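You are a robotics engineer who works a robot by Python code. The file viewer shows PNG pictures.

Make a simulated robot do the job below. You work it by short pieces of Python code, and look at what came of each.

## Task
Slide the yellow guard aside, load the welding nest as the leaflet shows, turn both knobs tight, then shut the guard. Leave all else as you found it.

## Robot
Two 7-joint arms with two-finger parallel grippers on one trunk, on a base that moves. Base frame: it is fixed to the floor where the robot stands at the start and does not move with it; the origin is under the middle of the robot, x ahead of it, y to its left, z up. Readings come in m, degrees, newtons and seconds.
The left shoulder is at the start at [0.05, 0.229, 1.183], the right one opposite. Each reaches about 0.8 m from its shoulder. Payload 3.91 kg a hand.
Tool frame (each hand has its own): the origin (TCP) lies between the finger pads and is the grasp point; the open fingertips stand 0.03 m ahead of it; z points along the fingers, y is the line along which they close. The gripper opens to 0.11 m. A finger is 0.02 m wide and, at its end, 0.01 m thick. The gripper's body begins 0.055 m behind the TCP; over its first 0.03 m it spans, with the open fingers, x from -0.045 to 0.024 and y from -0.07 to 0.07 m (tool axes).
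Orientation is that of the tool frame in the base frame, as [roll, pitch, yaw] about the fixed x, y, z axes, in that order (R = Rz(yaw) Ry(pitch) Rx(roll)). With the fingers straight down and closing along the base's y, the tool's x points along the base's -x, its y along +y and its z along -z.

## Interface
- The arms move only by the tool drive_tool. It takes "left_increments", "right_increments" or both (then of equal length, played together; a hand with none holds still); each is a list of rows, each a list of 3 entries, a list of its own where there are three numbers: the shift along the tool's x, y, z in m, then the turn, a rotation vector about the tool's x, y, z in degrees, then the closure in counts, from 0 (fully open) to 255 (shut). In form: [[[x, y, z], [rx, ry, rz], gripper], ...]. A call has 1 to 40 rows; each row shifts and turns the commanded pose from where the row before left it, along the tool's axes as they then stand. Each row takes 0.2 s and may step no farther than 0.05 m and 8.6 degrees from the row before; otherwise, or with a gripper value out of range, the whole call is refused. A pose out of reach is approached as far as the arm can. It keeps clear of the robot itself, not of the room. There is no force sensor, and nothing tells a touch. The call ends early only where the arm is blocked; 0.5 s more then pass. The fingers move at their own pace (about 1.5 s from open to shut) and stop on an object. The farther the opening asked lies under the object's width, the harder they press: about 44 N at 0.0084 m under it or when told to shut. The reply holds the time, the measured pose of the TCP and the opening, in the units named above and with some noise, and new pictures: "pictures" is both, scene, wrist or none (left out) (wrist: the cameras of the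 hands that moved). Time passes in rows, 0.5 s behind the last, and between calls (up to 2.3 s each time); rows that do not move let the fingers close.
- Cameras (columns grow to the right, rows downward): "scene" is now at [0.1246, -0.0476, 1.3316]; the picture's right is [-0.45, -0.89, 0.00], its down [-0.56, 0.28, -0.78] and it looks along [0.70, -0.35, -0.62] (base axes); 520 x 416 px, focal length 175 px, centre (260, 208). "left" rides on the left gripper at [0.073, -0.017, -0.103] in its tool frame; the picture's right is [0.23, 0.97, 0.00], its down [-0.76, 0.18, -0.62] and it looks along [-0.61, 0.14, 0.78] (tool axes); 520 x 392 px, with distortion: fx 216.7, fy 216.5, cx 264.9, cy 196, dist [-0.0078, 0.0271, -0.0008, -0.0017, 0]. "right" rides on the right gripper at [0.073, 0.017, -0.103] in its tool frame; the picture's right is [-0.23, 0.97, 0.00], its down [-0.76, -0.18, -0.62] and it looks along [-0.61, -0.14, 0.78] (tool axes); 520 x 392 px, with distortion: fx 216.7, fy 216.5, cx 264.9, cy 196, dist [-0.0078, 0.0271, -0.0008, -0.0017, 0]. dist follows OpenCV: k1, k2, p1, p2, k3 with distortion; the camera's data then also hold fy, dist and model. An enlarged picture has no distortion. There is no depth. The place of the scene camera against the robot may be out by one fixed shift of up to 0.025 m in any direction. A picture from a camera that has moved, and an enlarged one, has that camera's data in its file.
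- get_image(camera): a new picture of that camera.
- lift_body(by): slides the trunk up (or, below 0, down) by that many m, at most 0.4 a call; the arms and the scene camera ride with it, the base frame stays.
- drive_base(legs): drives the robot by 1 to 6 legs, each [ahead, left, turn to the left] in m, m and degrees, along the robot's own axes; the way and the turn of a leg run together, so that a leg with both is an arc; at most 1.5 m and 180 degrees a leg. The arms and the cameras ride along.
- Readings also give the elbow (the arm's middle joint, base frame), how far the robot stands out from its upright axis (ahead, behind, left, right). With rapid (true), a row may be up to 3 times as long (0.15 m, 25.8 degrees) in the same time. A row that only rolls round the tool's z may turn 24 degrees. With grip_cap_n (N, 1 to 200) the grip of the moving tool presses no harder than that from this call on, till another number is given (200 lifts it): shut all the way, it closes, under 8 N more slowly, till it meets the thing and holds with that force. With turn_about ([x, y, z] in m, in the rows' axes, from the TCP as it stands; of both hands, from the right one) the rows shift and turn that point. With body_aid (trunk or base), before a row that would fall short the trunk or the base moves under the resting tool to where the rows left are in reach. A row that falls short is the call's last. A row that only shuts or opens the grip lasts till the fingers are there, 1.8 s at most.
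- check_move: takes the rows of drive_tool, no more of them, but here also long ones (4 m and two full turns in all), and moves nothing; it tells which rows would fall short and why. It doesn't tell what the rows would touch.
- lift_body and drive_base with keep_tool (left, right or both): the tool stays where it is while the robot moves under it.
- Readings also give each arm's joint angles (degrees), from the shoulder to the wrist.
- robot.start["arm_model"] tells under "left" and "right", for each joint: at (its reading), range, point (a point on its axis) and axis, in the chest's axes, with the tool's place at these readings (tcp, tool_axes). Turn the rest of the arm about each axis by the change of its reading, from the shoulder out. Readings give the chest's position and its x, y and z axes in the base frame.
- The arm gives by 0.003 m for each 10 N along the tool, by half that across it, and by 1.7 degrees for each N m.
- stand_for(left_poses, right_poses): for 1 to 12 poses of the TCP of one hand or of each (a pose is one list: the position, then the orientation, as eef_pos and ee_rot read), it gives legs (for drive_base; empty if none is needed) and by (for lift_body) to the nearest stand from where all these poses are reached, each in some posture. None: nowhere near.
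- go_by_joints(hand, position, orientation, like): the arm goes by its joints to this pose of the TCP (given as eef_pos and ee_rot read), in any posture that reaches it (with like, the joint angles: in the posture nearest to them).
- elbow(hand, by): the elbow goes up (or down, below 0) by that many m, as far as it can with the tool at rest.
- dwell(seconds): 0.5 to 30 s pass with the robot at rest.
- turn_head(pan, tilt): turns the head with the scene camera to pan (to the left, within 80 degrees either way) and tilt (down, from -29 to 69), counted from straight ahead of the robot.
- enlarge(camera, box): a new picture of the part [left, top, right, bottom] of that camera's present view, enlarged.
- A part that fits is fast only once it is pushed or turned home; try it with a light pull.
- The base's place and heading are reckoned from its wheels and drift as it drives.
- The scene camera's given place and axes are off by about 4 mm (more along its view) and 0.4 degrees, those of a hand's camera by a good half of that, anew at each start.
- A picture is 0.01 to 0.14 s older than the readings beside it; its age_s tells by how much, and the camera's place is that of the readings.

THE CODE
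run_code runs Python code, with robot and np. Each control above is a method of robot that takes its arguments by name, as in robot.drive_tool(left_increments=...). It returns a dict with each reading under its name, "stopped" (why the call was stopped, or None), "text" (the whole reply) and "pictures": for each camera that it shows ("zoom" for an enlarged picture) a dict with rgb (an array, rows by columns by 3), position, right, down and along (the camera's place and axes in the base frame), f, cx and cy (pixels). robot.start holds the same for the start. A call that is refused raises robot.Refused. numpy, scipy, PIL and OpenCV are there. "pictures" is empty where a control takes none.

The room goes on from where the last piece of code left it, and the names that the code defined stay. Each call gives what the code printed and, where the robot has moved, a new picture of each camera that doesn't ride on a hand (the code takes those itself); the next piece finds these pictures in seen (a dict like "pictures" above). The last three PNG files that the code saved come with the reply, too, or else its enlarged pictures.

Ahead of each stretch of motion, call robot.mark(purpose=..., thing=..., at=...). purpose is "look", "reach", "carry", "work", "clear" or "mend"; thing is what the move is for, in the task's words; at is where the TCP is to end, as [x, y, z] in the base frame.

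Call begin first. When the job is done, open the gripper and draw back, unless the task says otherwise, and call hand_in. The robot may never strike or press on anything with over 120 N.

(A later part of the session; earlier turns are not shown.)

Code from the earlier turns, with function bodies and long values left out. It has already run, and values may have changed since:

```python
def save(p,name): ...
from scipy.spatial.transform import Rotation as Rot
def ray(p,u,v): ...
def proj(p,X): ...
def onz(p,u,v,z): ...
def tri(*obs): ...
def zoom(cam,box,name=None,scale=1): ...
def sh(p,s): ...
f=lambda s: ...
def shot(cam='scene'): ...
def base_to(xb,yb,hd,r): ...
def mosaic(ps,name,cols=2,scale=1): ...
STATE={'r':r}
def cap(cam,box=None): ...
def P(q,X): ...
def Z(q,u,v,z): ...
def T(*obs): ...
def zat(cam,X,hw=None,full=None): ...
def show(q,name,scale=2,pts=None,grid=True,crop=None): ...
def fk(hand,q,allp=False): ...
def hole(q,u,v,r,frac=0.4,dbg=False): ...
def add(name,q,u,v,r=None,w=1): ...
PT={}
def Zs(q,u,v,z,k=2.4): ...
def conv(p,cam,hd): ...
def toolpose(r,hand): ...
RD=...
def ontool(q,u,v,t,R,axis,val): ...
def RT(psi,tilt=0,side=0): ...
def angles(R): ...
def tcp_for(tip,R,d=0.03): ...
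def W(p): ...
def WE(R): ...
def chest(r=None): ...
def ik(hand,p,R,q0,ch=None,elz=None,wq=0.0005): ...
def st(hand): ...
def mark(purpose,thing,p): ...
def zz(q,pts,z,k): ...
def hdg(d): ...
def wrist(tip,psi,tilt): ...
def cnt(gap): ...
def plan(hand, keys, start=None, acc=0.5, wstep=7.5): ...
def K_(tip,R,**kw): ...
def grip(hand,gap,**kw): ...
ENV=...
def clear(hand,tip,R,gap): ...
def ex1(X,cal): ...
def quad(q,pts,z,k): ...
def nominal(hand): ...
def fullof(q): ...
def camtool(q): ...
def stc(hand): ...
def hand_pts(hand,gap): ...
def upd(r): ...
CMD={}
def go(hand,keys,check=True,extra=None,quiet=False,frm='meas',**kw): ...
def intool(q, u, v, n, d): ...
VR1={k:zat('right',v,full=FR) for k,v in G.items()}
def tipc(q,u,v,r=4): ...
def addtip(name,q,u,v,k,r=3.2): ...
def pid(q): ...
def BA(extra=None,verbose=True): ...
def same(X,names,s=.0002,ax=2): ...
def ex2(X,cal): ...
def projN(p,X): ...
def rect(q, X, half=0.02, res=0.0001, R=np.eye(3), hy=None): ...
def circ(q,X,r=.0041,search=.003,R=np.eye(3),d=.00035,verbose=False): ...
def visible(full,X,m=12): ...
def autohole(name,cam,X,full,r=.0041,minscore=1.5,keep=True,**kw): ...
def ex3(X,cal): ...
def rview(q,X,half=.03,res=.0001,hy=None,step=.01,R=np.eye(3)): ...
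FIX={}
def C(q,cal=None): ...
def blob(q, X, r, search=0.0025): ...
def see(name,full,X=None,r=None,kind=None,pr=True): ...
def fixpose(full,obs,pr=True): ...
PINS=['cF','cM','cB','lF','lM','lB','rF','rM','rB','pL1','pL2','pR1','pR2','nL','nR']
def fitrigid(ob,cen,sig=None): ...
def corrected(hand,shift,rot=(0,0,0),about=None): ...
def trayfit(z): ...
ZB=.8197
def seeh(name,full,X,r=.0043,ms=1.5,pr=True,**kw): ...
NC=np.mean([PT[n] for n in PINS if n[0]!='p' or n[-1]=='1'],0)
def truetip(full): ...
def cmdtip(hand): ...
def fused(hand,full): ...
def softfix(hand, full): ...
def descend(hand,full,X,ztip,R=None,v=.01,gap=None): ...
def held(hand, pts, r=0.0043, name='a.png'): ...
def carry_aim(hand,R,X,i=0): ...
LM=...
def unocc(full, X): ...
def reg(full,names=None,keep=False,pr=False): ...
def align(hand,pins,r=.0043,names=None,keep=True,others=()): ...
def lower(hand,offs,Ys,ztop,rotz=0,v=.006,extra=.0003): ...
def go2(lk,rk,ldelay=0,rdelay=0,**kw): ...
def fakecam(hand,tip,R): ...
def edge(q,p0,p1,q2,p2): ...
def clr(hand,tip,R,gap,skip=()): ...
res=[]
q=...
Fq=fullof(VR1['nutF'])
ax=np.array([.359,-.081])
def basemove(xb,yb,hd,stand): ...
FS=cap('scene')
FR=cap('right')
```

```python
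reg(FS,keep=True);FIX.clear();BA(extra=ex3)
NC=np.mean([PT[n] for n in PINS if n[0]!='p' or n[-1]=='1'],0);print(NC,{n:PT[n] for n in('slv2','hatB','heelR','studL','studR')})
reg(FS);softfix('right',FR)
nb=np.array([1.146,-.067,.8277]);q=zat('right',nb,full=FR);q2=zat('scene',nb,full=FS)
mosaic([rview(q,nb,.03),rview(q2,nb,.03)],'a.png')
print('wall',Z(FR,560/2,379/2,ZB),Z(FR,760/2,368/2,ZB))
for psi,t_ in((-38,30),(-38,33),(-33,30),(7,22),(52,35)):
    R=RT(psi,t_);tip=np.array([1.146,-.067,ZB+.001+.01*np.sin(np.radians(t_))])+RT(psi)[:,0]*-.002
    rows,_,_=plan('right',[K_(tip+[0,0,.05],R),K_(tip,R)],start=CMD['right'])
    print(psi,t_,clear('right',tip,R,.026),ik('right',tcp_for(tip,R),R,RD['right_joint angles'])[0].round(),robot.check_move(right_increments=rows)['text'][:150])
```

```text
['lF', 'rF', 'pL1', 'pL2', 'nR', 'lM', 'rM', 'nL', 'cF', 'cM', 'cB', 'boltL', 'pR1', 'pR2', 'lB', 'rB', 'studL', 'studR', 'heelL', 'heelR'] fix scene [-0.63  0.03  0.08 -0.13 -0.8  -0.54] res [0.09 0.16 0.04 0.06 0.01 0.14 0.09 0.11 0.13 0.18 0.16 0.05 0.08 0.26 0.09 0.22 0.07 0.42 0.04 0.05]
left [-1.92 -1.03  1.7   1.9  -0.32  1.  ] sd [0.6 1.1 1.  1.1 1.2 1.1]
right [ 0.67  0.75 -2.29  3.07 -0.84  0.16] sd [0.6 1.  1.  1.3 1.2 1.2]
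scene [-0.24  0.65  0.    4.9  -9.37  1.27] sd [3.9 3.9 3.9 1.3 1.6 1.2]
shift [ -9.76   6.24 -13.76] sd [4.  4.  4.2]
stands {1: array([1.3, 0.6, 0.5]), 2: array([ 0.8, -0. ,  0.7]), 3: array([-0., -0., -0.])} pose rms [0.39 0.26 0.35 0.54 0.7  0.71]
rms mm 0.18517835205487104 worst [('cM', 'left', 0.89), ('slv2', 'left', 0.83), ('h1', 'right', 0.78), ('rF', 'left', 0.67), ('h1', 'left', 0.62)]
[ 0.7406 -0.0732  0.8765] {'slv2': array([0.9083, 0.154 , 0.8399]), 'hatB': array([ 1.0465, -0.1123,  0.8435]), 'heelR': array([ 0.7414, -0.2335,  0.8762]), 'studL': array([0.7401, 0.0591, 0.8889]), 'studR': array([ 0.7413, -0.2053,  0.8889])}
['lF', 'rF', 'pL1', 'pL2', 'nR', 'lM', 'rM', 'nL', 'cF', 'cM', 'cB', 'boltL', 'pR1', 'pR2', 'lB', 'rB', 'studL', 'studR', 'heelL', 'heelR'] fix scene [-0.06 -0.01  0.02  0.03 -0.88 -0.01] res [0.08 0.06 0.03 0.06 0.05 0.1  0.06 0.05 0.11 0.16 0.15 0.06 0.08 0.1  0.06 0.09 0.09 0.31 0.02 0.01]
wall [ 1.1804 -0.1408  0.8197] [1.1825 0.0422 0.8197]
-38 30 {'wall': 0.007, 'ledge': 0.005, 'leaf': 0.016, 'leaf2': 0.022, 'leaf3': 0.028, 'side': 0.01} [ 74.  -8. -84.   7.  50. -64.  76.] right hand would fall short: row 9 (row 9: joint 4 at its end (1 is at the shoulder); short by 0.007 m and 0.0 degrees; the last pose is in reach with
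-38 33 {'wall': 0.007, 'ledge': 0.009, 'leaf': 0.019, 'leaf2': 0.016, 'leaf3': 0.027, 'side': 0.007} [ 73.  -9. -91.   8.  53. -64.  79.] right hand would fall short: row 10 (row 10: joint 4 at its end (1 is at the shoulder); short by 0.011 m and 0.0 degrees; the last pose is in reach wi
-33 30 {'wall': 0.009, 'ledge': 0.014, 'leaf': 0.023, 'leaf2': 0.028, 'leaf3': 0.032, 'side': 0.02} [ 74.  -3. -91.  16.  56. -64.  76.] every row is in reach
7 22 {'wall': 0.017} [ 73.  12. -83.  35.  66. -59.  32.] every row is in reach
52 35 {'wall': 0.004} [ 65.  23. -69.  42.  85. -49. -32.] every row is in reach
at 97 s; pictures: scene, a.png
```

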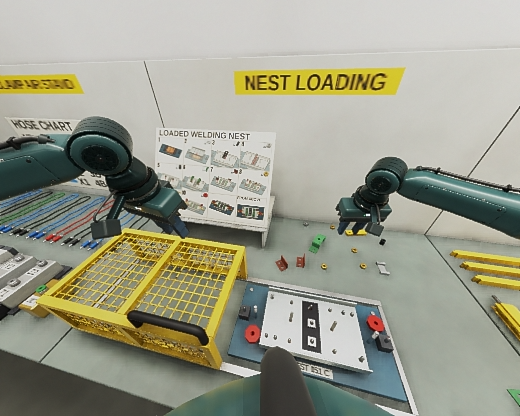

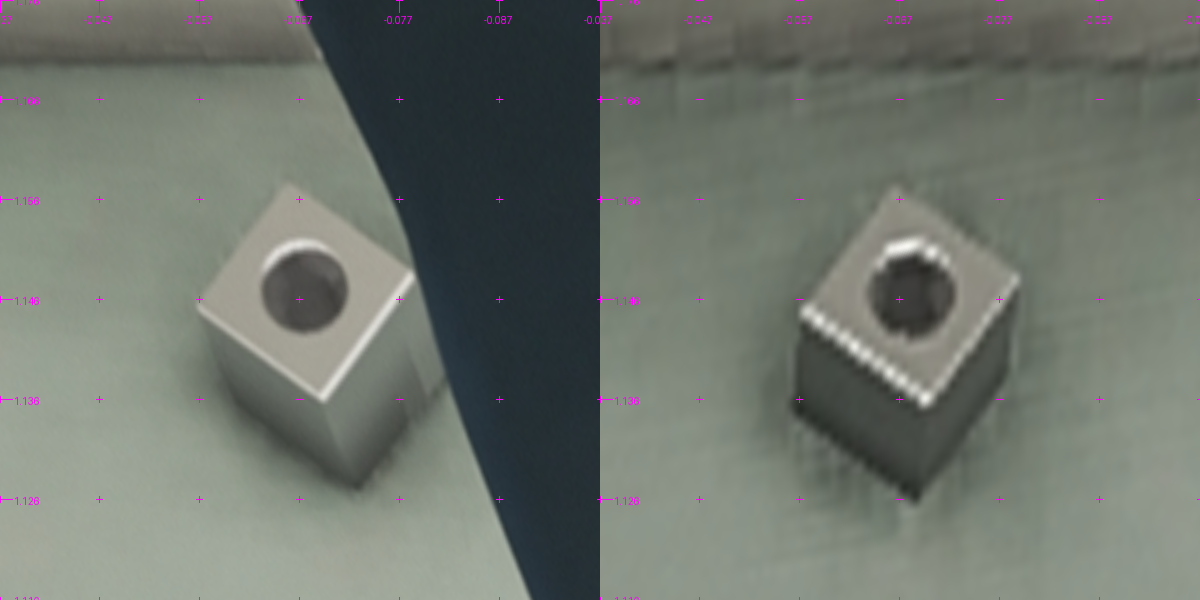

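```python
R10=RT(9.2,22);nb=np.array([1.1468,-.0678,.8277]);hv=np.array([1.143,-.0684,.856])
r=go('right',[K_(hv+[-.02,-.005,.04],R10,gap=.032,blend=.03),K_(hv,R10,v=.02)],frm='cmd')
FR=cap('right');softfix('right',FR);o=seeh('nutB',FR,nb);X=Z(o[1],o[2],o[3],.8277)
mosaic([rview(o[1],X.round(4),.025),show(FR,None,1.3)],'a.png')
```

```text
8 rows; aim [ 1.143  -0.0684  0.856 ]
right tip [ 1.1427 -0.0685  0.8558] psi,tilt,side [ 9.1 21.9  0. ] gap 0.0315 q [74.3, 16.7, -80.8, 44.1, 64.4, -63.6, 33.1] elbow [ 0.815 -0.252  1.105] stopped None
   by camera [ 1.1427 -0.0685  0.8554] [ 9.07 21.82  0.22]
  nutB right [ 0.19 -0.17] s 5.1 r 4.5
at 99 s; pictures: scene, a.png
```

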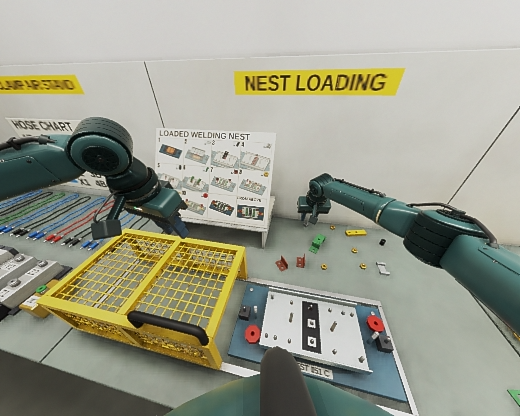

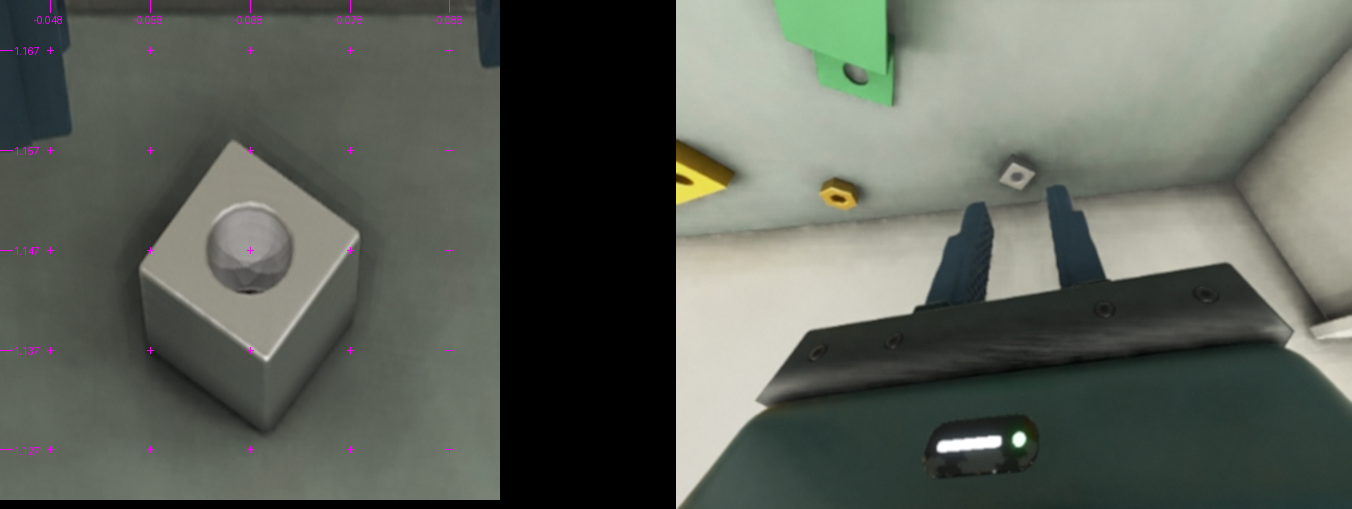

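```python
fw=-RT(9.2)[:,0]
r=descend('right',FR,X+fw*.0015,.8242)
r=grip('right',0,grip_cap_n=20)
ims=held('right',[X])
R11=RT(45.2,22);hv=carry_aim('right',R11,[*PT['cB'][:2],.8935])
mark('carry','square nut',tcp_for(hv-[0,0,.0235],R11))
r=go('right',[K_(cmdtip('right')+[-.012,0,.05],R10,v=.02,blend=.025),K_([1.0,-.08,.95],RT(20,22),blend=.06),K_(hv+[0,0,.045],R11,blend=.025),K_(hv,R11,v=.018)],frm='cmd')
offs,Ys,im2,FR=align('right',['cB'])
mosaic(ims+im2+[show(FR,None,1),rview(cap('right',[210,120,320,210]),Ys[0].round(4),.02)],'a.png',2,1.2)
```

```text
4 rows; aim [ 1.1487 -0.0677  0.8245]
right tip [ 1.1494 -0.0696  0.824 ] psi,tilt,side [ 9.1 22.   0.1] gap 0.0315 q [71.9, 12.4, -80.0, 34.9, 64.5, -59.3, 28.7] elbow [ 0.813 -0.228  1.09 ] stopped None
   by camera [ 1.1496 -0.0697  0.8243] [ 9.05 21.89  0.23]
right tip [ 1.1494 -0.0695  0.824 ] psi,tilt,side [ 9.1 22.   0.1] gap 0.0217 q [71.9, 12.4, -80.0, 34.9, 64.4, -59.2, 28.7] elbow [ 0.813 -0.228  1.09 ] stopped None
  held right [ 0.28 -2.53] s 6.2 r 4.5
in tool (from tip) mm [[ 0.7838 -0.9435 -4.0817]]
15 rows; aim [ 0.7777 -0.0708  0.89  ]
right tip [ 0.7787 -0.0703  0.8901] psi,tilt,side [45.  22.1 -0. ] gap 0.0217 q [67.5, 51.4, -89.4, 139.7, 49.6, -77.3, 56.9] elbow [ 0.754 -0.426  1.103] stopped None
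   by camera [ 0.7776 -0.0712  0.8896] [45.12 21.99  0.03]
['lF', 'pL1', 'pL2', 'lM', 'rM', 'nL', 'cF', 'cM', 'boltL', 'pR1', 'pR2', 'rB', 'studL', 'heelL'] fix right [ 0.03 -0.82 -0.09 -1.05 -0.49 -0.48] res [0.13 0.23 0.08 0.07 0.29 0.08 0.06 0.27 0.15 0.07 0.04 0.07 0.12 0.02]
true tip [ 0.7778 -0.0721  0.8895] [45.11 21.97 -0.03] aim [ 0.7777 -0.0708  0.89  ]
  cB right [-0.24 -0.06] s 9.9 r 4.4
   cB offset mm [-0.22 -1.35] top z 0.893
at 104 s; pictures: scene, a.png
```

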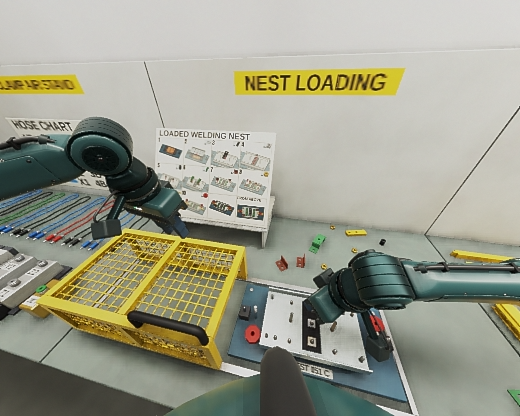

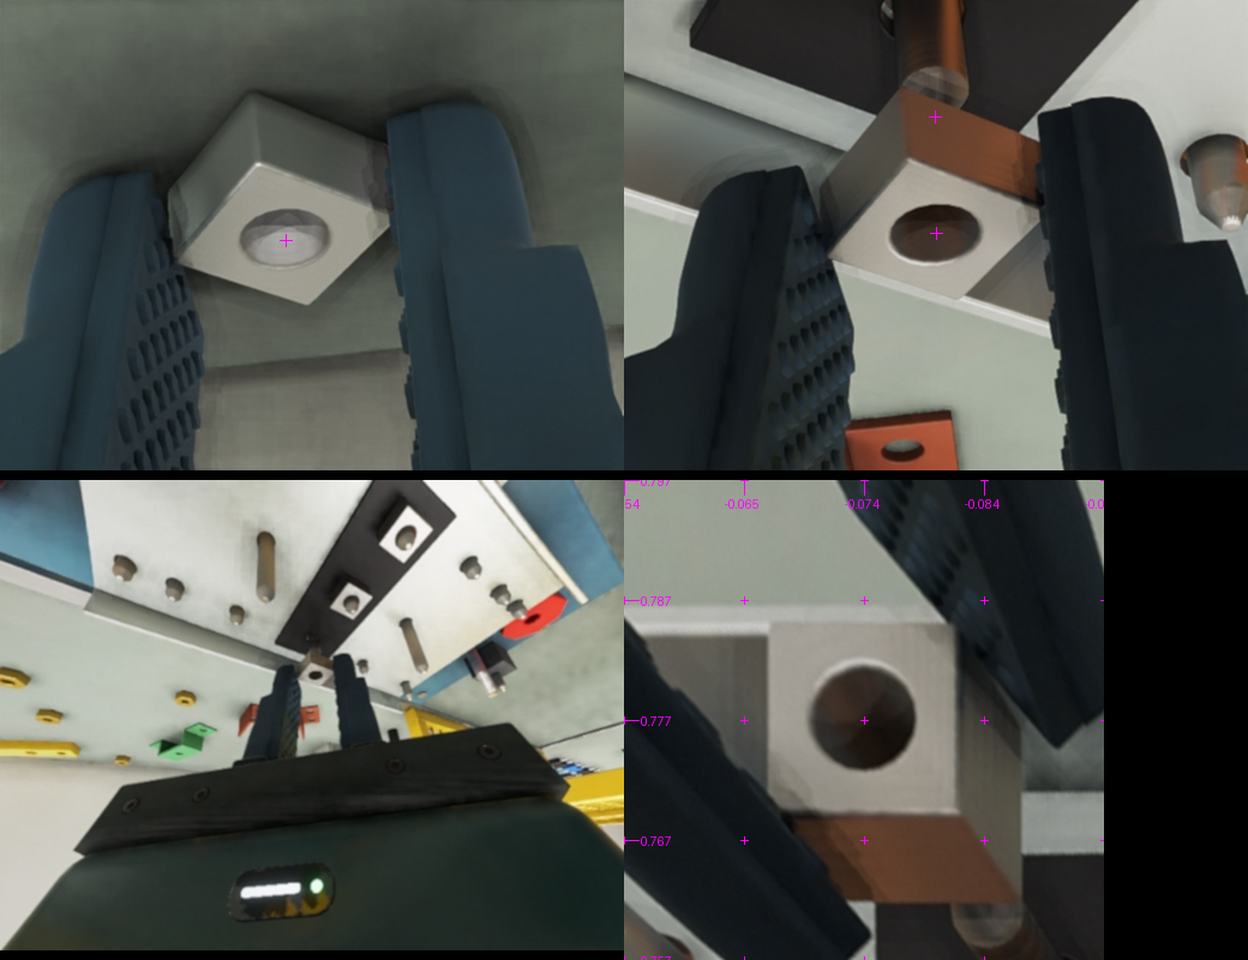

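```python
im=lower('right',offs,Ys,.8697);mosaic([im],'a.png',1,1.6)
```

```text
5 rows; aim [ 0.778  -0.0695  0.8664]
right tip [ 0.7802 -0.0701  0.8673] psi,tilt,side [45.1 22.3 -0.3] gap 0.0217 q [64.4, 50.6, -91.3, 137.6, 44.7, -75.5, 57.0] elbow [ 0.75  -0.427  1.09 ] stopped None
   by camera [ 0.7792 -0.0689  0.8655] [45.07 22.15 -0.16]
['lF', 'pL1', 'pL2', 'lM', 'cF', 'cM', 'cB', 'boltL', 'pR1', 'pR2', 'rB'] fix right [-0.63 -1.28  0.83  0.07 -0.25  0.95] res [0.17 0.12 0.08 0.1  0.09 0.29 0.38 0.07 0.03 0.05 0.15]
top now [[ 0.7775 -0.0724  0.8698]] wanted 0.8697
at 106 s; pictures: scene, a.png
```

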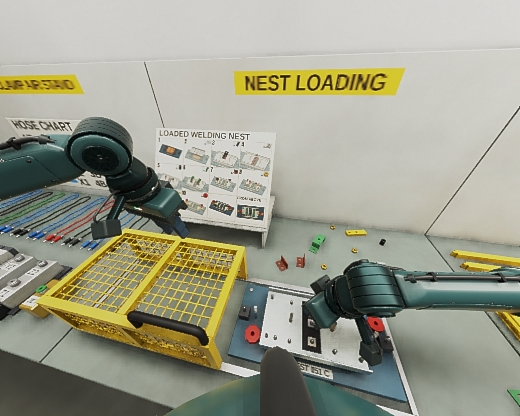

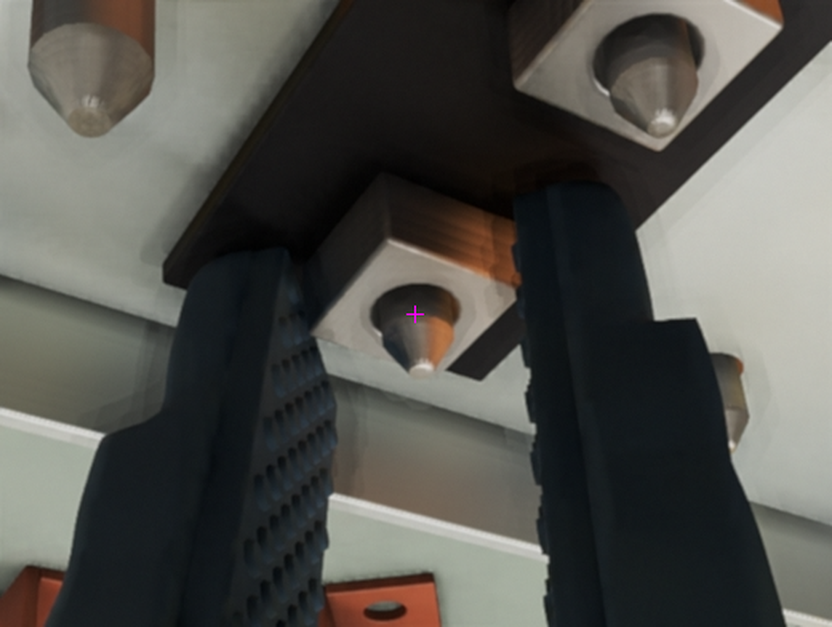

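```python
mark('clear','square nut',CMD['right'][0]+[0,0,.05])
r=grip('right',.0255)
R12=RT(0,8);s1=np.array([1.092,-.349,.84]);hv=np.array([1.089,-.349,.868])
mark('reach','black sleeve',tcp_for(hv,R12))
r=go('right',[K_(cmdtip('right')+[0,0,.06],R11,v=.025,blend=.03,gap=.0255),K_(hv+[-.03,.02,.06],R12,gap=.027,blend=.04),K_(hv,R12,v=.02)],frm='cmd')
FR=cap('right');softfix('right',FR);FS=cap('scene');reg(FS)
q=zat('right',s1,full=FR);q2=zat('scene',s1,full=FS)
def gam(im,g=.5): return (255*(im/255.)**g).astype(np.uint8)
mosaic([gam(rview(q,s1,.025)),gam(rview(q2,s1,.025))],'a.png');show(zat('scene',[NC[0],NC[1],.88],80,FS),'b.png',2)
```

```text
right tip [ 0.7783 -0.07    0.8661] psi,tilt,side [44.9 21.8 -0.1] gap 0.0255 q [64.4, 50.6, -91.2, 137.5, 45.4, -75.5, 56.9] elbow [ 0.751 -0.425  1.09 ] stopped None
16 rows; aim [ 1.089 -0.349  0.868]
right tip [ 1.0881 -0.3492  0.8686] psi,tilt,side [-0.1  8.  -0. ] gap 0.0273 q [75.0, 49.5, -80.8, 55.5, 80.9, -75.1, 17.8] elbow [ 0.769 -0.417  1.127] stopped None
   by camera [ 1.0869 -0.3479  0.8691] [-0.11  7.89  0.14]
['lF', 'rF', 'pL1', 'pL2', 'nR', 'lM', 'rM', 'nL', 'cF', 'cM', 'cB', 'boltL', 'pR1', 'pR2', 'lB', 'rB', 'studL', 'studR', 'heelL', 'heelR'] fix scene [-0.13 -0.08  0.11  0.11 -0.87  0.15] res [0.05 0.09 0.08 0.02 0.04 0.12 0.07 0.04 0.13 0.15 0.26 0.08 0.08 0.08 0.07 0.06 0.1  0.31 0.11 0.03]
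at 110 s; pictures: scene, a.png, b.png
```

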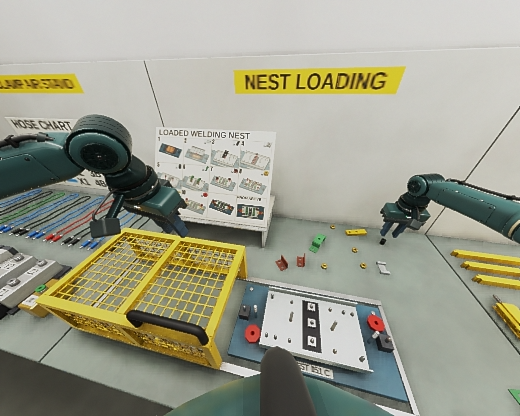

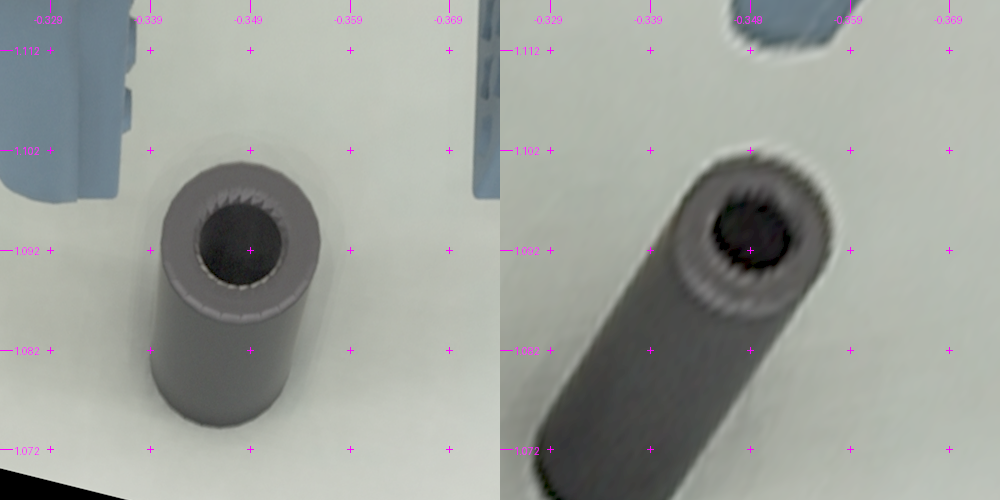

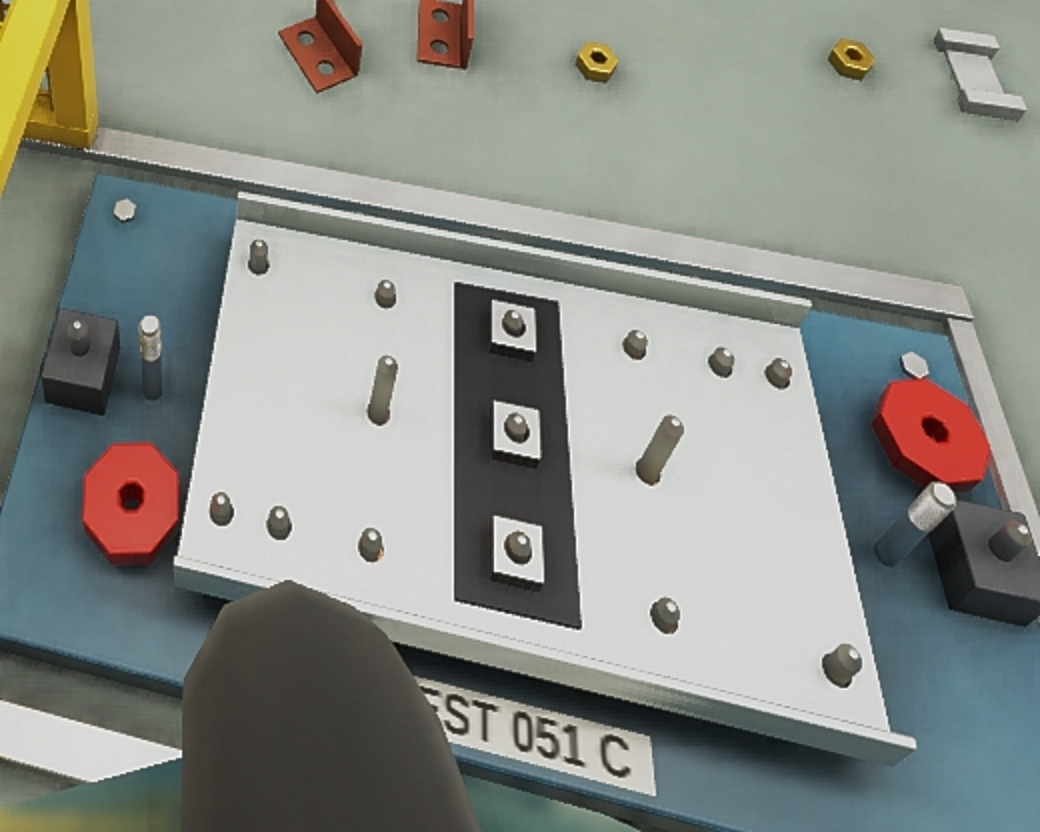

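```python
ZS=.8407
o=seeh('s1',FR,[1.0925,-.348,ZS],r=.0079);X=Z(o[1],o[2],o[3],ZS);print(X)
r=descend('right',FR,X-[.001,0,0],.827)
r=grip('right',0,grip_cap_n=20)
ims=held('right',[X],r=.0042)
R13=RT(-20,8);hv=carry_aim('right',R13,[*PT['rM'][:2],.899+.021+.007])
mark('carry','black sleeve',tcp_for(hv-[0,0,.048],R13))
r=go('right',[K_(cmdtip('right')+[-.005,0,.06],R12,v=.025,blend=.03),K_([.95,-.27,.94],RT(-8,8),blend=.06),K_(hv+[0,0,.03],R13,blend=.02),K_(hv,R13,v=.015)],frm='cmd')
FS=cap('scene');reg(FS)
offs,Ys,im2,FR=align('right',['rM'],r=.0042)
q=zat('right',Ys[0],full=FR)
mosaic([gam(i) for i in ims+im2+[rview(q,Ys[0].round(4),.02)]]+[show(FR,None,1)],'a.png',2,1.2)
```

```text
s1 right [-0.4   0.07] s 4.6 r 8.1
[ 1.0921 -0.3479  0.8407]
4 rows; aim [ 1.0923 -0.3483  0.8263]
right tip [ 1.0915 -0.3485  0.8291] psi,tilt,side [-0.1  8.  -0. ] gap 0.0273 q [70.9, 46.3, -80.4, 50.0, 80.5, -70.6, 15.6] elbow [ 0.773 -0.405  1.108] stopped None
   by camera [ 1.0904 -0.3479  0.8266] [-0.02  7.98  0.1 ]
right tip [ 1.0914 -0.3482  0.8289] psi,tilt,side [-0.1  8.  -0. ] gap 0.0151 q [70.9, 46.3, -80.4, 50.0, 80.4, -70.6, 15.6] elbow [ 0.774 -0.405  1.107] stopped None
  held right [-0.31 -0.87] s 3.4 r 4.2
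in tool (from tip) mm [[ -2.5247  -0.7422 -13.1393]]
15 rows; aim [ 0.7404 -0.1193  0.9136]
right tip [ 0.742  -0.1196  0.9136] psi,tilt,side [-20.1   7.7  -0.2] gap 0.0151 q [72.9, 45.8, -86.2, 140.6, 69.6, -98.2, 125.0] elbow [ 0.776 -0.4    1.116] stopped None
   by camera [ 0.7417 -0.1188  0.9134] [-20.07   7.63   0.03]
['lF', 'rF', 'pL1', 'pL2', 'nR', 'lM', 'nL', 'cF', 'cM', 'cB', 'boltL', 'lB', 'studL', 'heelL', 'heelR'] fix scene [-0.04 -0.19  0.03  0.4  -0.59  0.02] res [0.08 0.05 0.04 0.02 0.04 0.07 0.07 0.11 0.12 0.27 0.05 0.08 0.07 0.05 0.18]
['rF', 'nR', 'lM', 'nL', 'cF', 'cM', 'cB', 'lB', 'studR', 'heelR'] fix right [-0.44  0.03  0.21  1.43 -0.15  0.24] res [0.13 0.13 0.09 0.08 0.13 0.17 0.24 0.01 0.09 0.32]
true tip [ 0.7413 -0.1186  0.9135] [-20.06   7.61   0.11] aim [ 0.7404 -0.1193  0.9136]
  rM right [ 0.45 -0.06] s 3.0 r 4.4
   rM offset mm [1.46 0.66] top z 0.9269
at 116 s; pictures: scene, a.png
```

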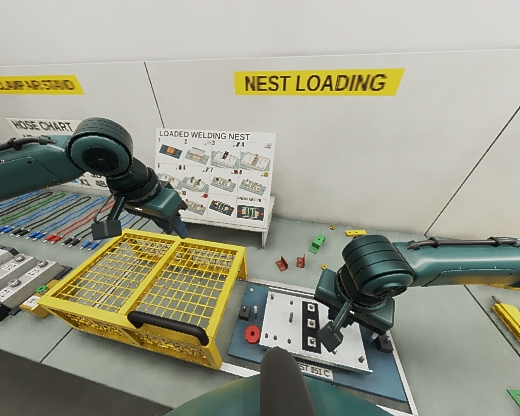

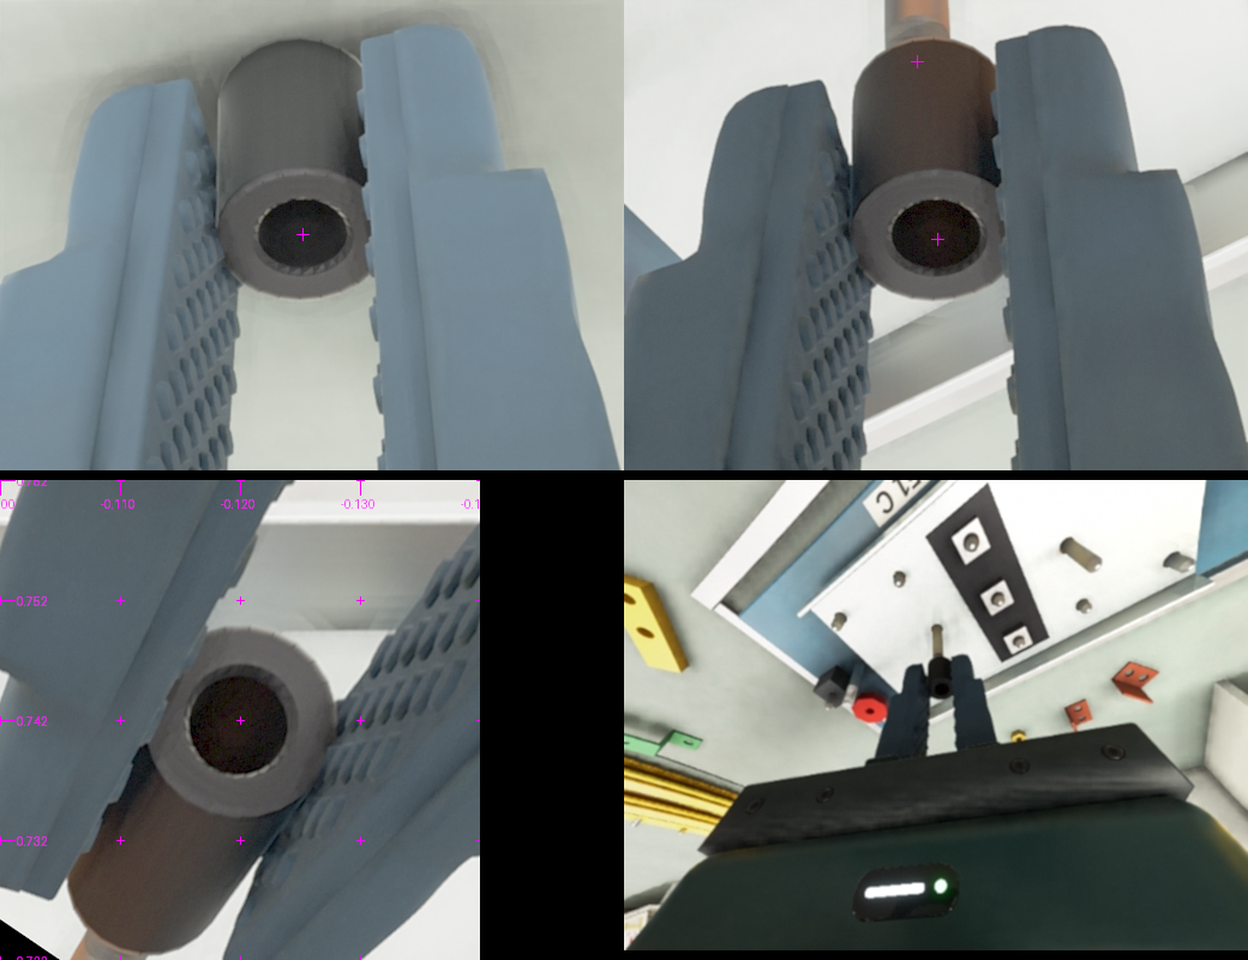

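```python
im=lower('right',offs-[.0002,0],Ys,.8792,v=.009);mosaic([gam(im,.7)],'a.png',1,1.6)
```

```text
6 rows; aim [ 0.7391 -0.12    0.8657]
right tip [ 0.7395 -0.1193  0.8664] psi,tilt,side [-20.2   8.3   0.1] gap 0.0151 q [68.7, 45.8, -92.9, 138.4, 59.8, -93.8, 124.7] elbow [ 0.769 -0.405  1.095] stopped None
   by camera [ 0.74   -0.1184  0.8661] [-20.1    8.15   0.24]
['rF', 'nR', 'lM', 'cF', 'cM', 'cB', 'pR2', 'lB', 'heelR'] fix right [-0.13 -1.06 -0.4   1.17 -0.51  0.14] res [0.09 0.18 0.14 0.18 0.2  0.23 0.08 0.04 0.27]
top now [[ 0.7403 -0.1202  0.8791]] wanted 0.8792
at 117 s; pictures: scene, a.png
```

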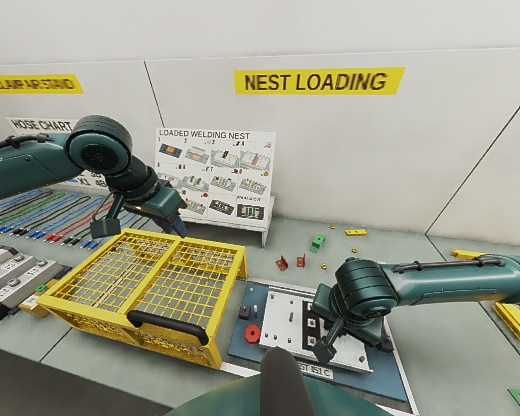

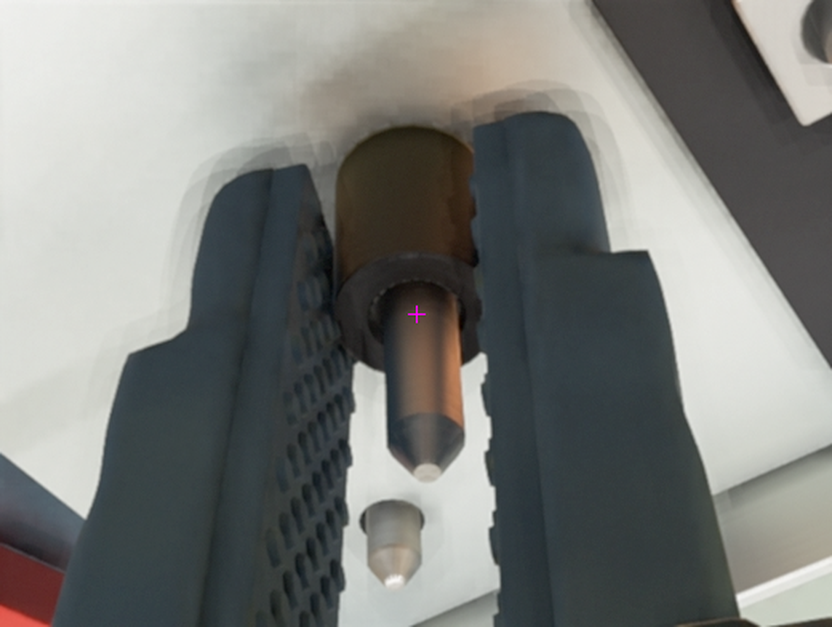

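```python
def bx(c,hx,hy,z0,z1): return [(c[0]-hx,c[0]+hx),(c[1]-hy,c[1]+hy),(z0,z1)]
ENV['flB']=[(NC[0]+.062,NC[0]+.066),(NC[1]-.111,NC[1]+.111),(.855,.876)];ENV['flF']=[(NC[0]-.066,NC[0]-.062),(NC[1]-.111,NC[1]+.111),(.855,.876)]
ENV['tray']=[(NC[0]-.065,NC[0]+.065),(NC[1]-.111,NC[1]+.111),(.83,.858)]
for n in PINS+['studL','studR','heelL','heelR']: ENV[n]=bx(PT[n],.0035,.0035,.83,PT[n][2])
for n in('cF','cM','cB'): ENV['nut'+n]=bx(PT[n],.009,.009,.858,.87)
ENV['slvR']=bx(PT['rM'],.009,.009,.858,.88)
def clr(hand,tip,R,gap,skip=(),lim=.012):
    return {k_:v for k_,v in clear(hand,tip,R,gap).items() if k_ not in skip and v<lim}
for psi in(-60,-45,-30,-15,0):
    R=RT(psi,-60);tip=np.array([*PT['lM'][:2],.8733])+R[:,2]*.004
    q,e,er,el=ik('right',tcp_for(tip,R),R,[70,40,-90,100,125,-50,90],elz=1.1)
    print(psi,clr('right',tip,R,.022,['lM']),q.round(),round(e,4),el.round(3))
R14=RT(-91,-60);s2=np.array([.9083,.154,.835]);g2=s2+R14[:,2]*.004
for b_ in(0,.02,.04,.06,.1,.14): print(b_,clr('right',g2-R14[:,2]*b_,R14,.03,lim=.02))
keys=[K_(cmdtip('right')+[0,0,.065],R13,v=.025,blend=.03,gap=.023),K_([.87,-.04,.955],RT(-55,-35),blend=.05,gap=.03),K_(g2-R14[:,2]*.14,R14,blend=.03),K_(g2-R14[:,2]*.06,R14,v=.025)]
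rows,pp,RR=plan('right',keys,start=CMD['right']);print(len(rows),robot.check_move(right_increments=rows)['text'])
def sweep(hand,pp,RR,gap,skip=(),lim=.012):
    for i in range(len(pp)):
        R=RR[i].as_matrix();c_=clr(hand,pp[i]+R[:,2]*.03,R,gap,skip,lim)
        if c_: print(i,c_)
sweep('right',pp,RR,.03)
q=RD['right_joint angles']
for i in range(0,len(pp),2): q,e,er,el=ik('right',pp[i],RR[i].as_matrix(),q,wq=.002);print(q.round(),el.round(3))
```

```text
-60 {'flB': 0.002, 'tray': 0.004, 'cM': 0.005, 'lB': 0.008, 'rM': -0.002, 'rB': 0.009, 'nutcM': 0.007, 'slvR': 0.011} [  66.   56. -100.  111.  134.  -43.   90.] 0.0 [ 0.737 -0.447  1.1  ]
-45 {'flB': 0.002, 'tray': 0.004, 'cM': 0.004, 'lB': 0.007, 'rM': 0.011, 'rB': 0.011, 'nutcM': 0.006} [  70.   48. -101.  102.  137.  -57.   82.] 0.0 [ 0.765 -0.413  1.099]
-30 {'flB': 0.009, 'tray': 0.004, 'cM': 0.009, 'cB': 0.011, 'lB': 0.009, 'nutcM': 0.006} [  72.   39. -102.   93.  138.  -71.   75.] 0.0 [ 0.789 -0.372  1.099]
-15 {'tray': 0.004, 'cB': 0.01, 'nutcM': 0.01, 'nutcB': 0.011} [  74.   30. -103.   84.  138.  -84.   68.] 0.0 [ 0.806 -0.326  1.099]
0 {'tray': 0.004} [  75.   22. -105.   76.  135.  -94.   61.] 0.0 [ 0.816 -0.279  1.099]
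0 {'guard': 0.012, 'ledge': 0.008, 'side': 0.015, 'angB1': 0.018, 'angB2': 0.012}
0.02 {'ledge': 0.008, 'side': 0.015, 'angB1': 0.018, 'angB2': 0.012}
0.04 {'ledge': 0.012, 'angB1': 0.018, 'angB2': 0.015}
0.06 {}
0.1 {}
0.14 {}
21 every row is in reach
0 {'tray': 0.006, 'rM': 0.01, 'nutcM': 0.008, 'slvR': 0.003}
1 {'rM': 0.01, 'nutcM': 0.009, 'slvR': 0.003}
2 {'rM': 0.01}
[ 69.  46. -93. 139.  60. -94. 125.] [ 0.769 -0.404  1.096]
[ 73.  46. -89. 141.  67. -97. 125.] [ 0.775 -0.403  1.112]
[ 76.  47. -83. 138.  77. -96. 124.] [ 0.776 -0.407  1.128]
[ 74.  49. -78. 126.  87. -90. 120.] [ 0.77  -0.415  1.125]
[ 72.  48. -74. 114.  95. -86. 117.] [ 0.771 -0.411  1.117]
[ 69.  45. -71. 102. 103. -82. 116.] [ 0.775 -0.4    1.105]
[ 65.  44. -68.  97. 106. -74. 118.] [ 0.77  -0.398  1.088]
[ 58.  45. -66.  97. 106. -61. 122.] [ 0.757 -0.404  1.067]
[ 52.  45. -65.  98. 104. -46. 128.] [ 0.743 -0.406  1.043]
[ 49.  41. -66.  96. 101. -38. 131.] [ 0.743 -0.389  1.024]
[ 49.  33. -69.  90.  97. -36. 131.] [ 0.753 -0.352  1.009]
at 117 s; pictures: scene
```

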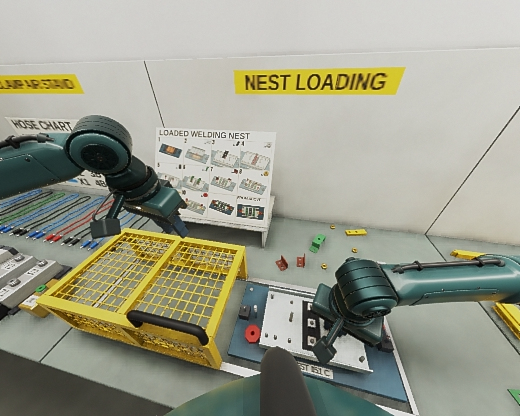

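```python
mark('clear','black sleeve',CMD['right'][0]+[0,0,.05])
r=grip('right',.023)
mark('reach','black sleeve',tcp_for(g2,R14))
r=go('right',keys,frm='cmd')
FR=cap('right');softfix('right',FR);FS=cap('scene')
s2t=np.array([.9083,.154,ZS]);q=zat('right',s2t,full=FR)
mosaic([gam(rview(q,s2t,.025)),show(FR,None,1.3)],'a.png');show(zat('scene',[.9,.04,.9],70,FS),'b.png',2)
```

```text
right tip [ 0.7388 -0.1192  0.8645] psi,tilt,side [-20.2   8.3  -0. ] gap 0.023 q [68.5, 45.8, -93.1, 138.5, 59.5, -93.8, 124.9] elbow [ 0.769 -0.403  1.099] stopped None
21 rows; aim [0.9075 0.1055 0.863 ]
right tip [0.9076 0.1068 0.8621] psi,tilt,side [-90.8 -59.9  -0. ] gap 0.0299 q [48.9, 31.5, -69.4, 87.8, 96.9, -35.6, 131.0] elbow [ 0.756 -0.344  1.005] stopped None
   by camera [0.9084 0.105  0.8618] [-90.77 -59.95   0.3 ]
at 123 s; pictures: scene, a.png, b.png
```

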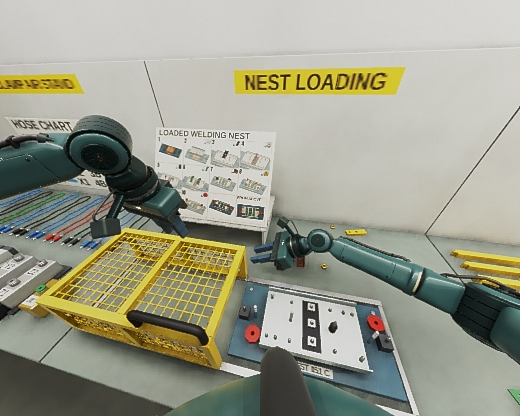

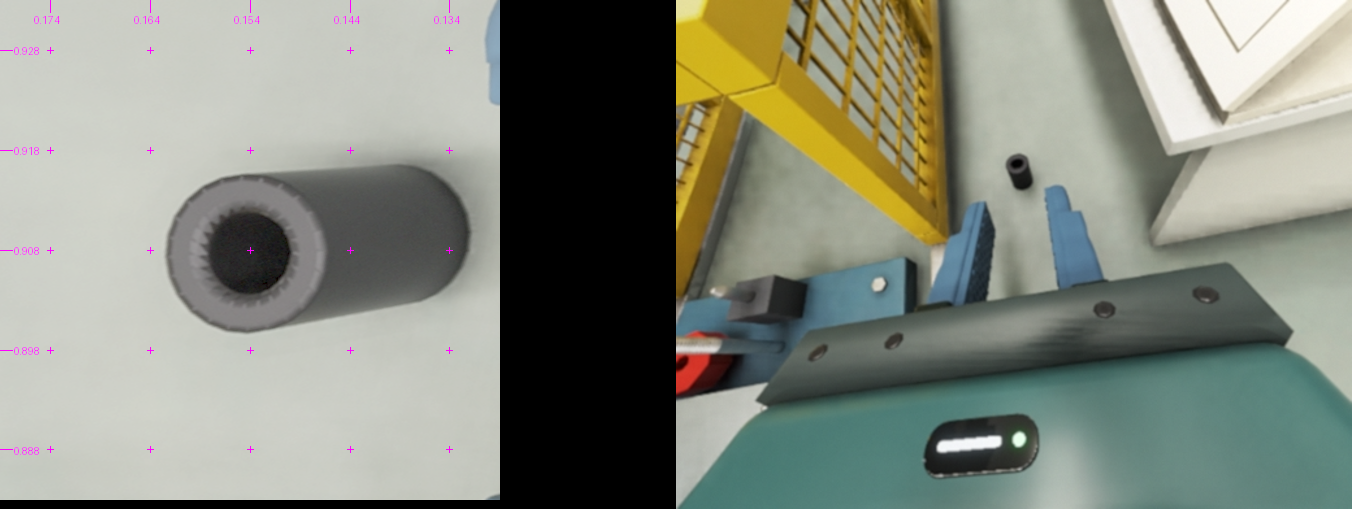

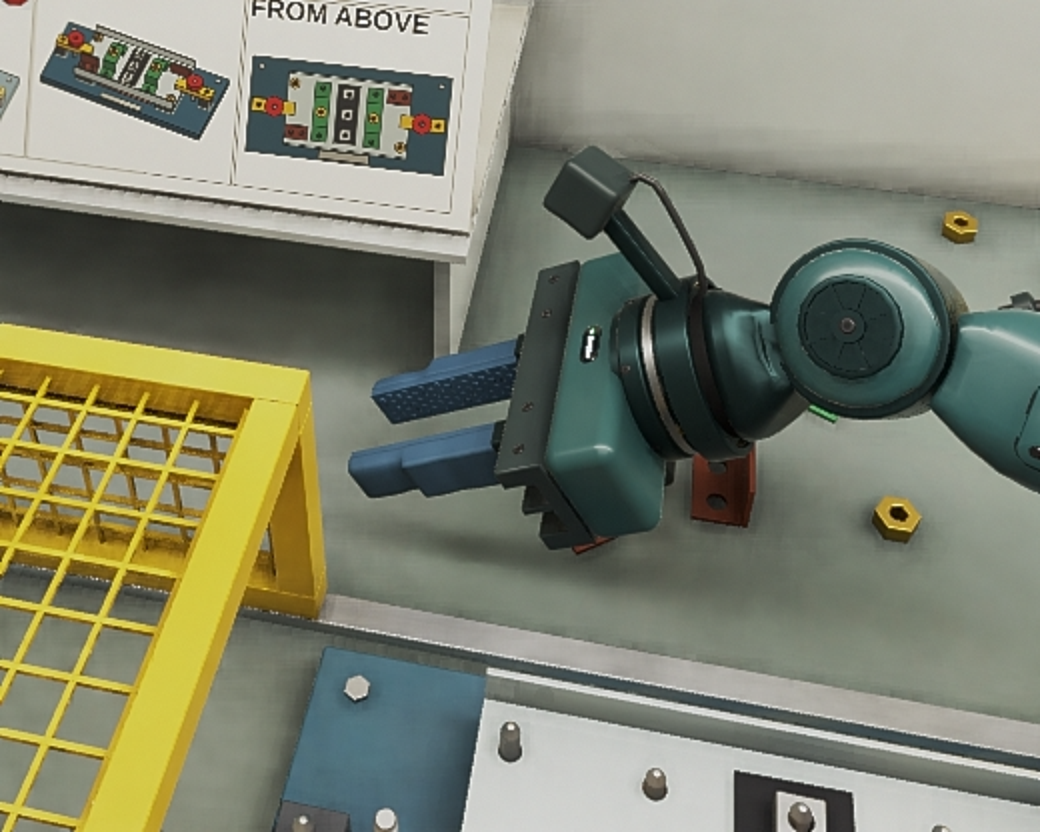

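```python
X=np.array([.908,.1544,ZS]);tt,_=truetip(FR);aim=cmdtip('right')+(np.array([.9083,.1544,.835])+R14[:,2]*.0045-tt)
r=go('right',[K_(aim,R14,v=.012)],frm='cmd')
```

```text
6 rows; aim [0.9079 0.158  0.8336]
right tip [0.907  0.1567 0.8335] psi,tilt,side [-90.8 -59.9   0.1] gap 0.0299 q [48.4, 21.6, -70.7, 78.0, 94.6, -33.6, 129.3] elbow [ 0.758 -0.292  0.992] stopped None
   by camera [0.9068 0.158  0.8328] [-90.88 -60.04   0.18]
at 124 s; pictures: scene
```

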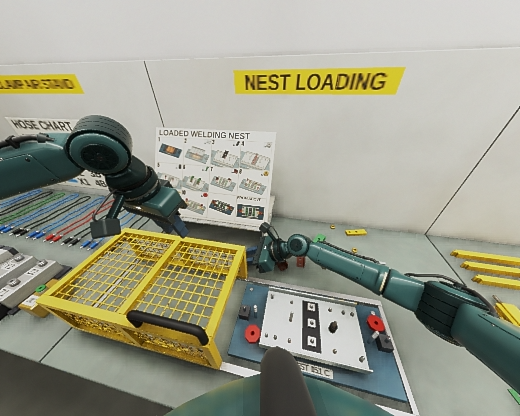

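```python
r=grip('right',0,grip_cap_n=20)
ims=held('right',[X],r=.0041);FR=cap('right')
mosaic([gam(i) for i in ims]+[show(FR,None,1)],'a.png',2,1.3)
R15=RT(-15,-60);hv=carry_aim('right',R15,[*PT['lM'][:2],.899+.021+.007]);g=cmdtip('right')
keys=[K_(g-R14[:,2]*.06,R14,v=.015),K_(g-R14[:,2]*.13,R14,v=.03,blend=.03),K_([.83,-.0,.95],RT(-55,-60),blend=.04),K_(hv+[0,0,.03],R15,blend=.02),K_(hv,R15,v=.012)]
rows,pp,RR=plan('right',keys,start=CMD['right']);print(len(rows),robot.check_move(right_increments=rows)['text']);sweep('right',pp,RR,.016,lim=.015)
```

```text
right tip [0.9071 0.1567 0.8336] psi,tilt,side [-90.8 -59.9   0.1] gap 0.0143 q [48.3, 21.6, -70.7, 78.0, 94.7, -33.6, 129.3] elbow [ 0.757 -0.292  0.99 ] stopped None
  held right [-1.38  1.2 ] s 4.2 r 4.2
in tool (from tip) mm [[ 5.4713 -0.5412 -5.3639]]
21 every row is in reach
0 {'guard': 0.012, 'ledge': 0.007, 'angB2': 0.013}
1 {'ledge': 0.007, 'angB2': 0.013}
2 {'ledge': 0.007, 'angB2': 0.013}
3 {'ledge': 0.01}
21 {'lM': 0.012}
at 126 s; pictures: scene, a.png
```

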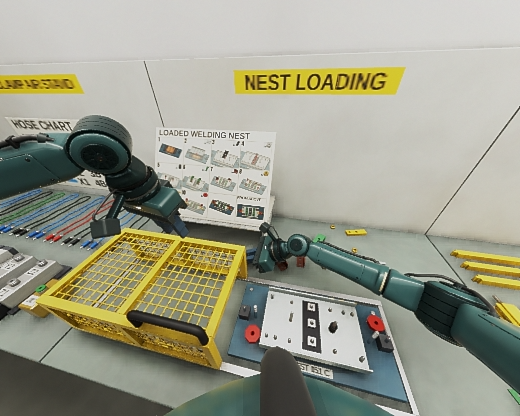

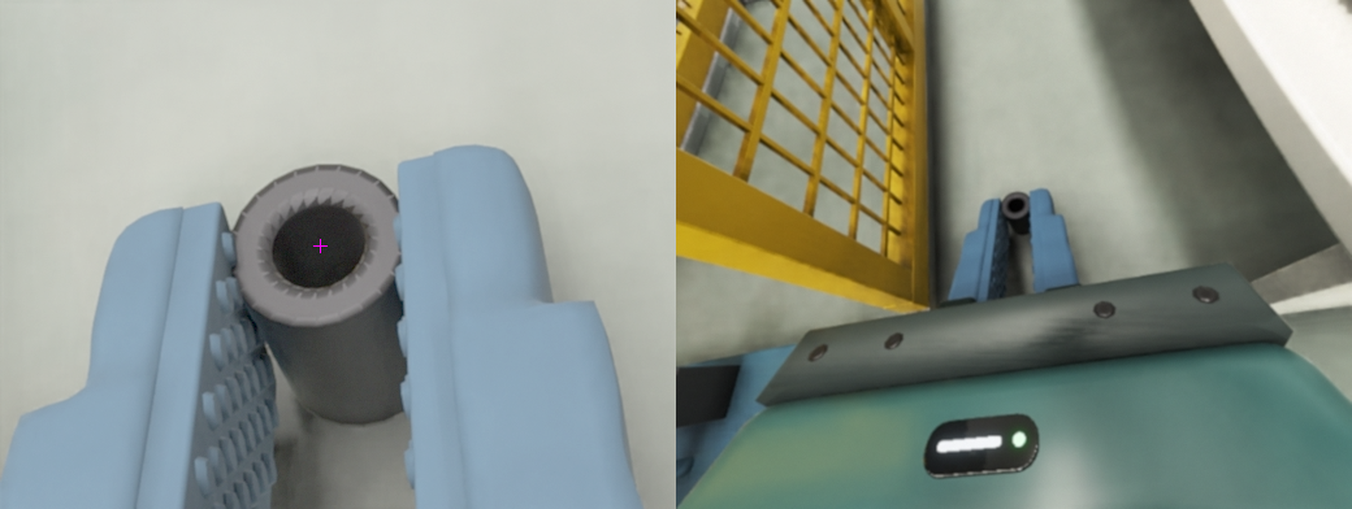

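```python
mark('carry','black sleeve',tcp_for(hv-[0,0,.048],R15))
r=go('right',keys,frm='cmd')
FS=cap('scene');reg(FS)
offs,Ys,im2,FR=align('right',['lM'],r=.0041)
q=zat('scene',Ys[0]-[0,0,.01],full=FS)
mosaic([gam(i) for i in im2]+[show(FR,None,1),gam(show(q,None,1,pts=[Ys[0],Ys[0]-[0,0,.021],PT['lM']]),.7),gam(rview(q,Ys[0].round(4),.02))],'a.png',2,1.2)
```

```text
21 rows; aim [ 0.7386 -0.025   0.9196]
right tip [ 0.7383 -0.0227  0.9183] psi,tilt,side [-15.7 -59.9  -0.4] gap 0.0142 q [56.0, 30.7, -69.0, 88.5, 120.8, -100.1, 85.5] elbow [ 0.775 -0.337  1.03 ] stopped None
   by camera [ 0.7379 -0.0242  0.9188] [-15.67 -59.96  -0.4 ]
['lF', 'rF', 'pL1', 'pL2', 'nR', 'rM', 'nL', 'cF', 'cM', 'cB', 'boltL', 'pR1', 'pR2', 'lB', 'rB', 'studL', 'studR', 'heelL', 'heelR'] fix scene [-0.08 -0.16  0.05  0.19 -0.83  0.13] res [0.07 0.09 0.06 0.05 0.04 0.08 0.02 0.13 0.13 0.23 0.09 0.06 0.11 0.13 0.07 0.13 0.32 0.02 0.03]
['rF', 'pL1', 'nR', 'rM', 'cF', 'studL', 'heelL'] fix right [ 0.7   0.51  0.68  0.71  0.02 -0.63] res [0.01 0.14 0.1  0.07 0.1  0.15 0.11]
true tip [ 0.7386 -0.0236  0.9195] [-15.64 -59.97  -0.32] aim [ 0.7386 -0.025   0.9196]
  lM right [ 0.21 -0.18] s 3.2 r 4.3
   lM offset mm [0.26 1.25] top z 0.9269
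at 130 s; pictures: scene, a.png
```

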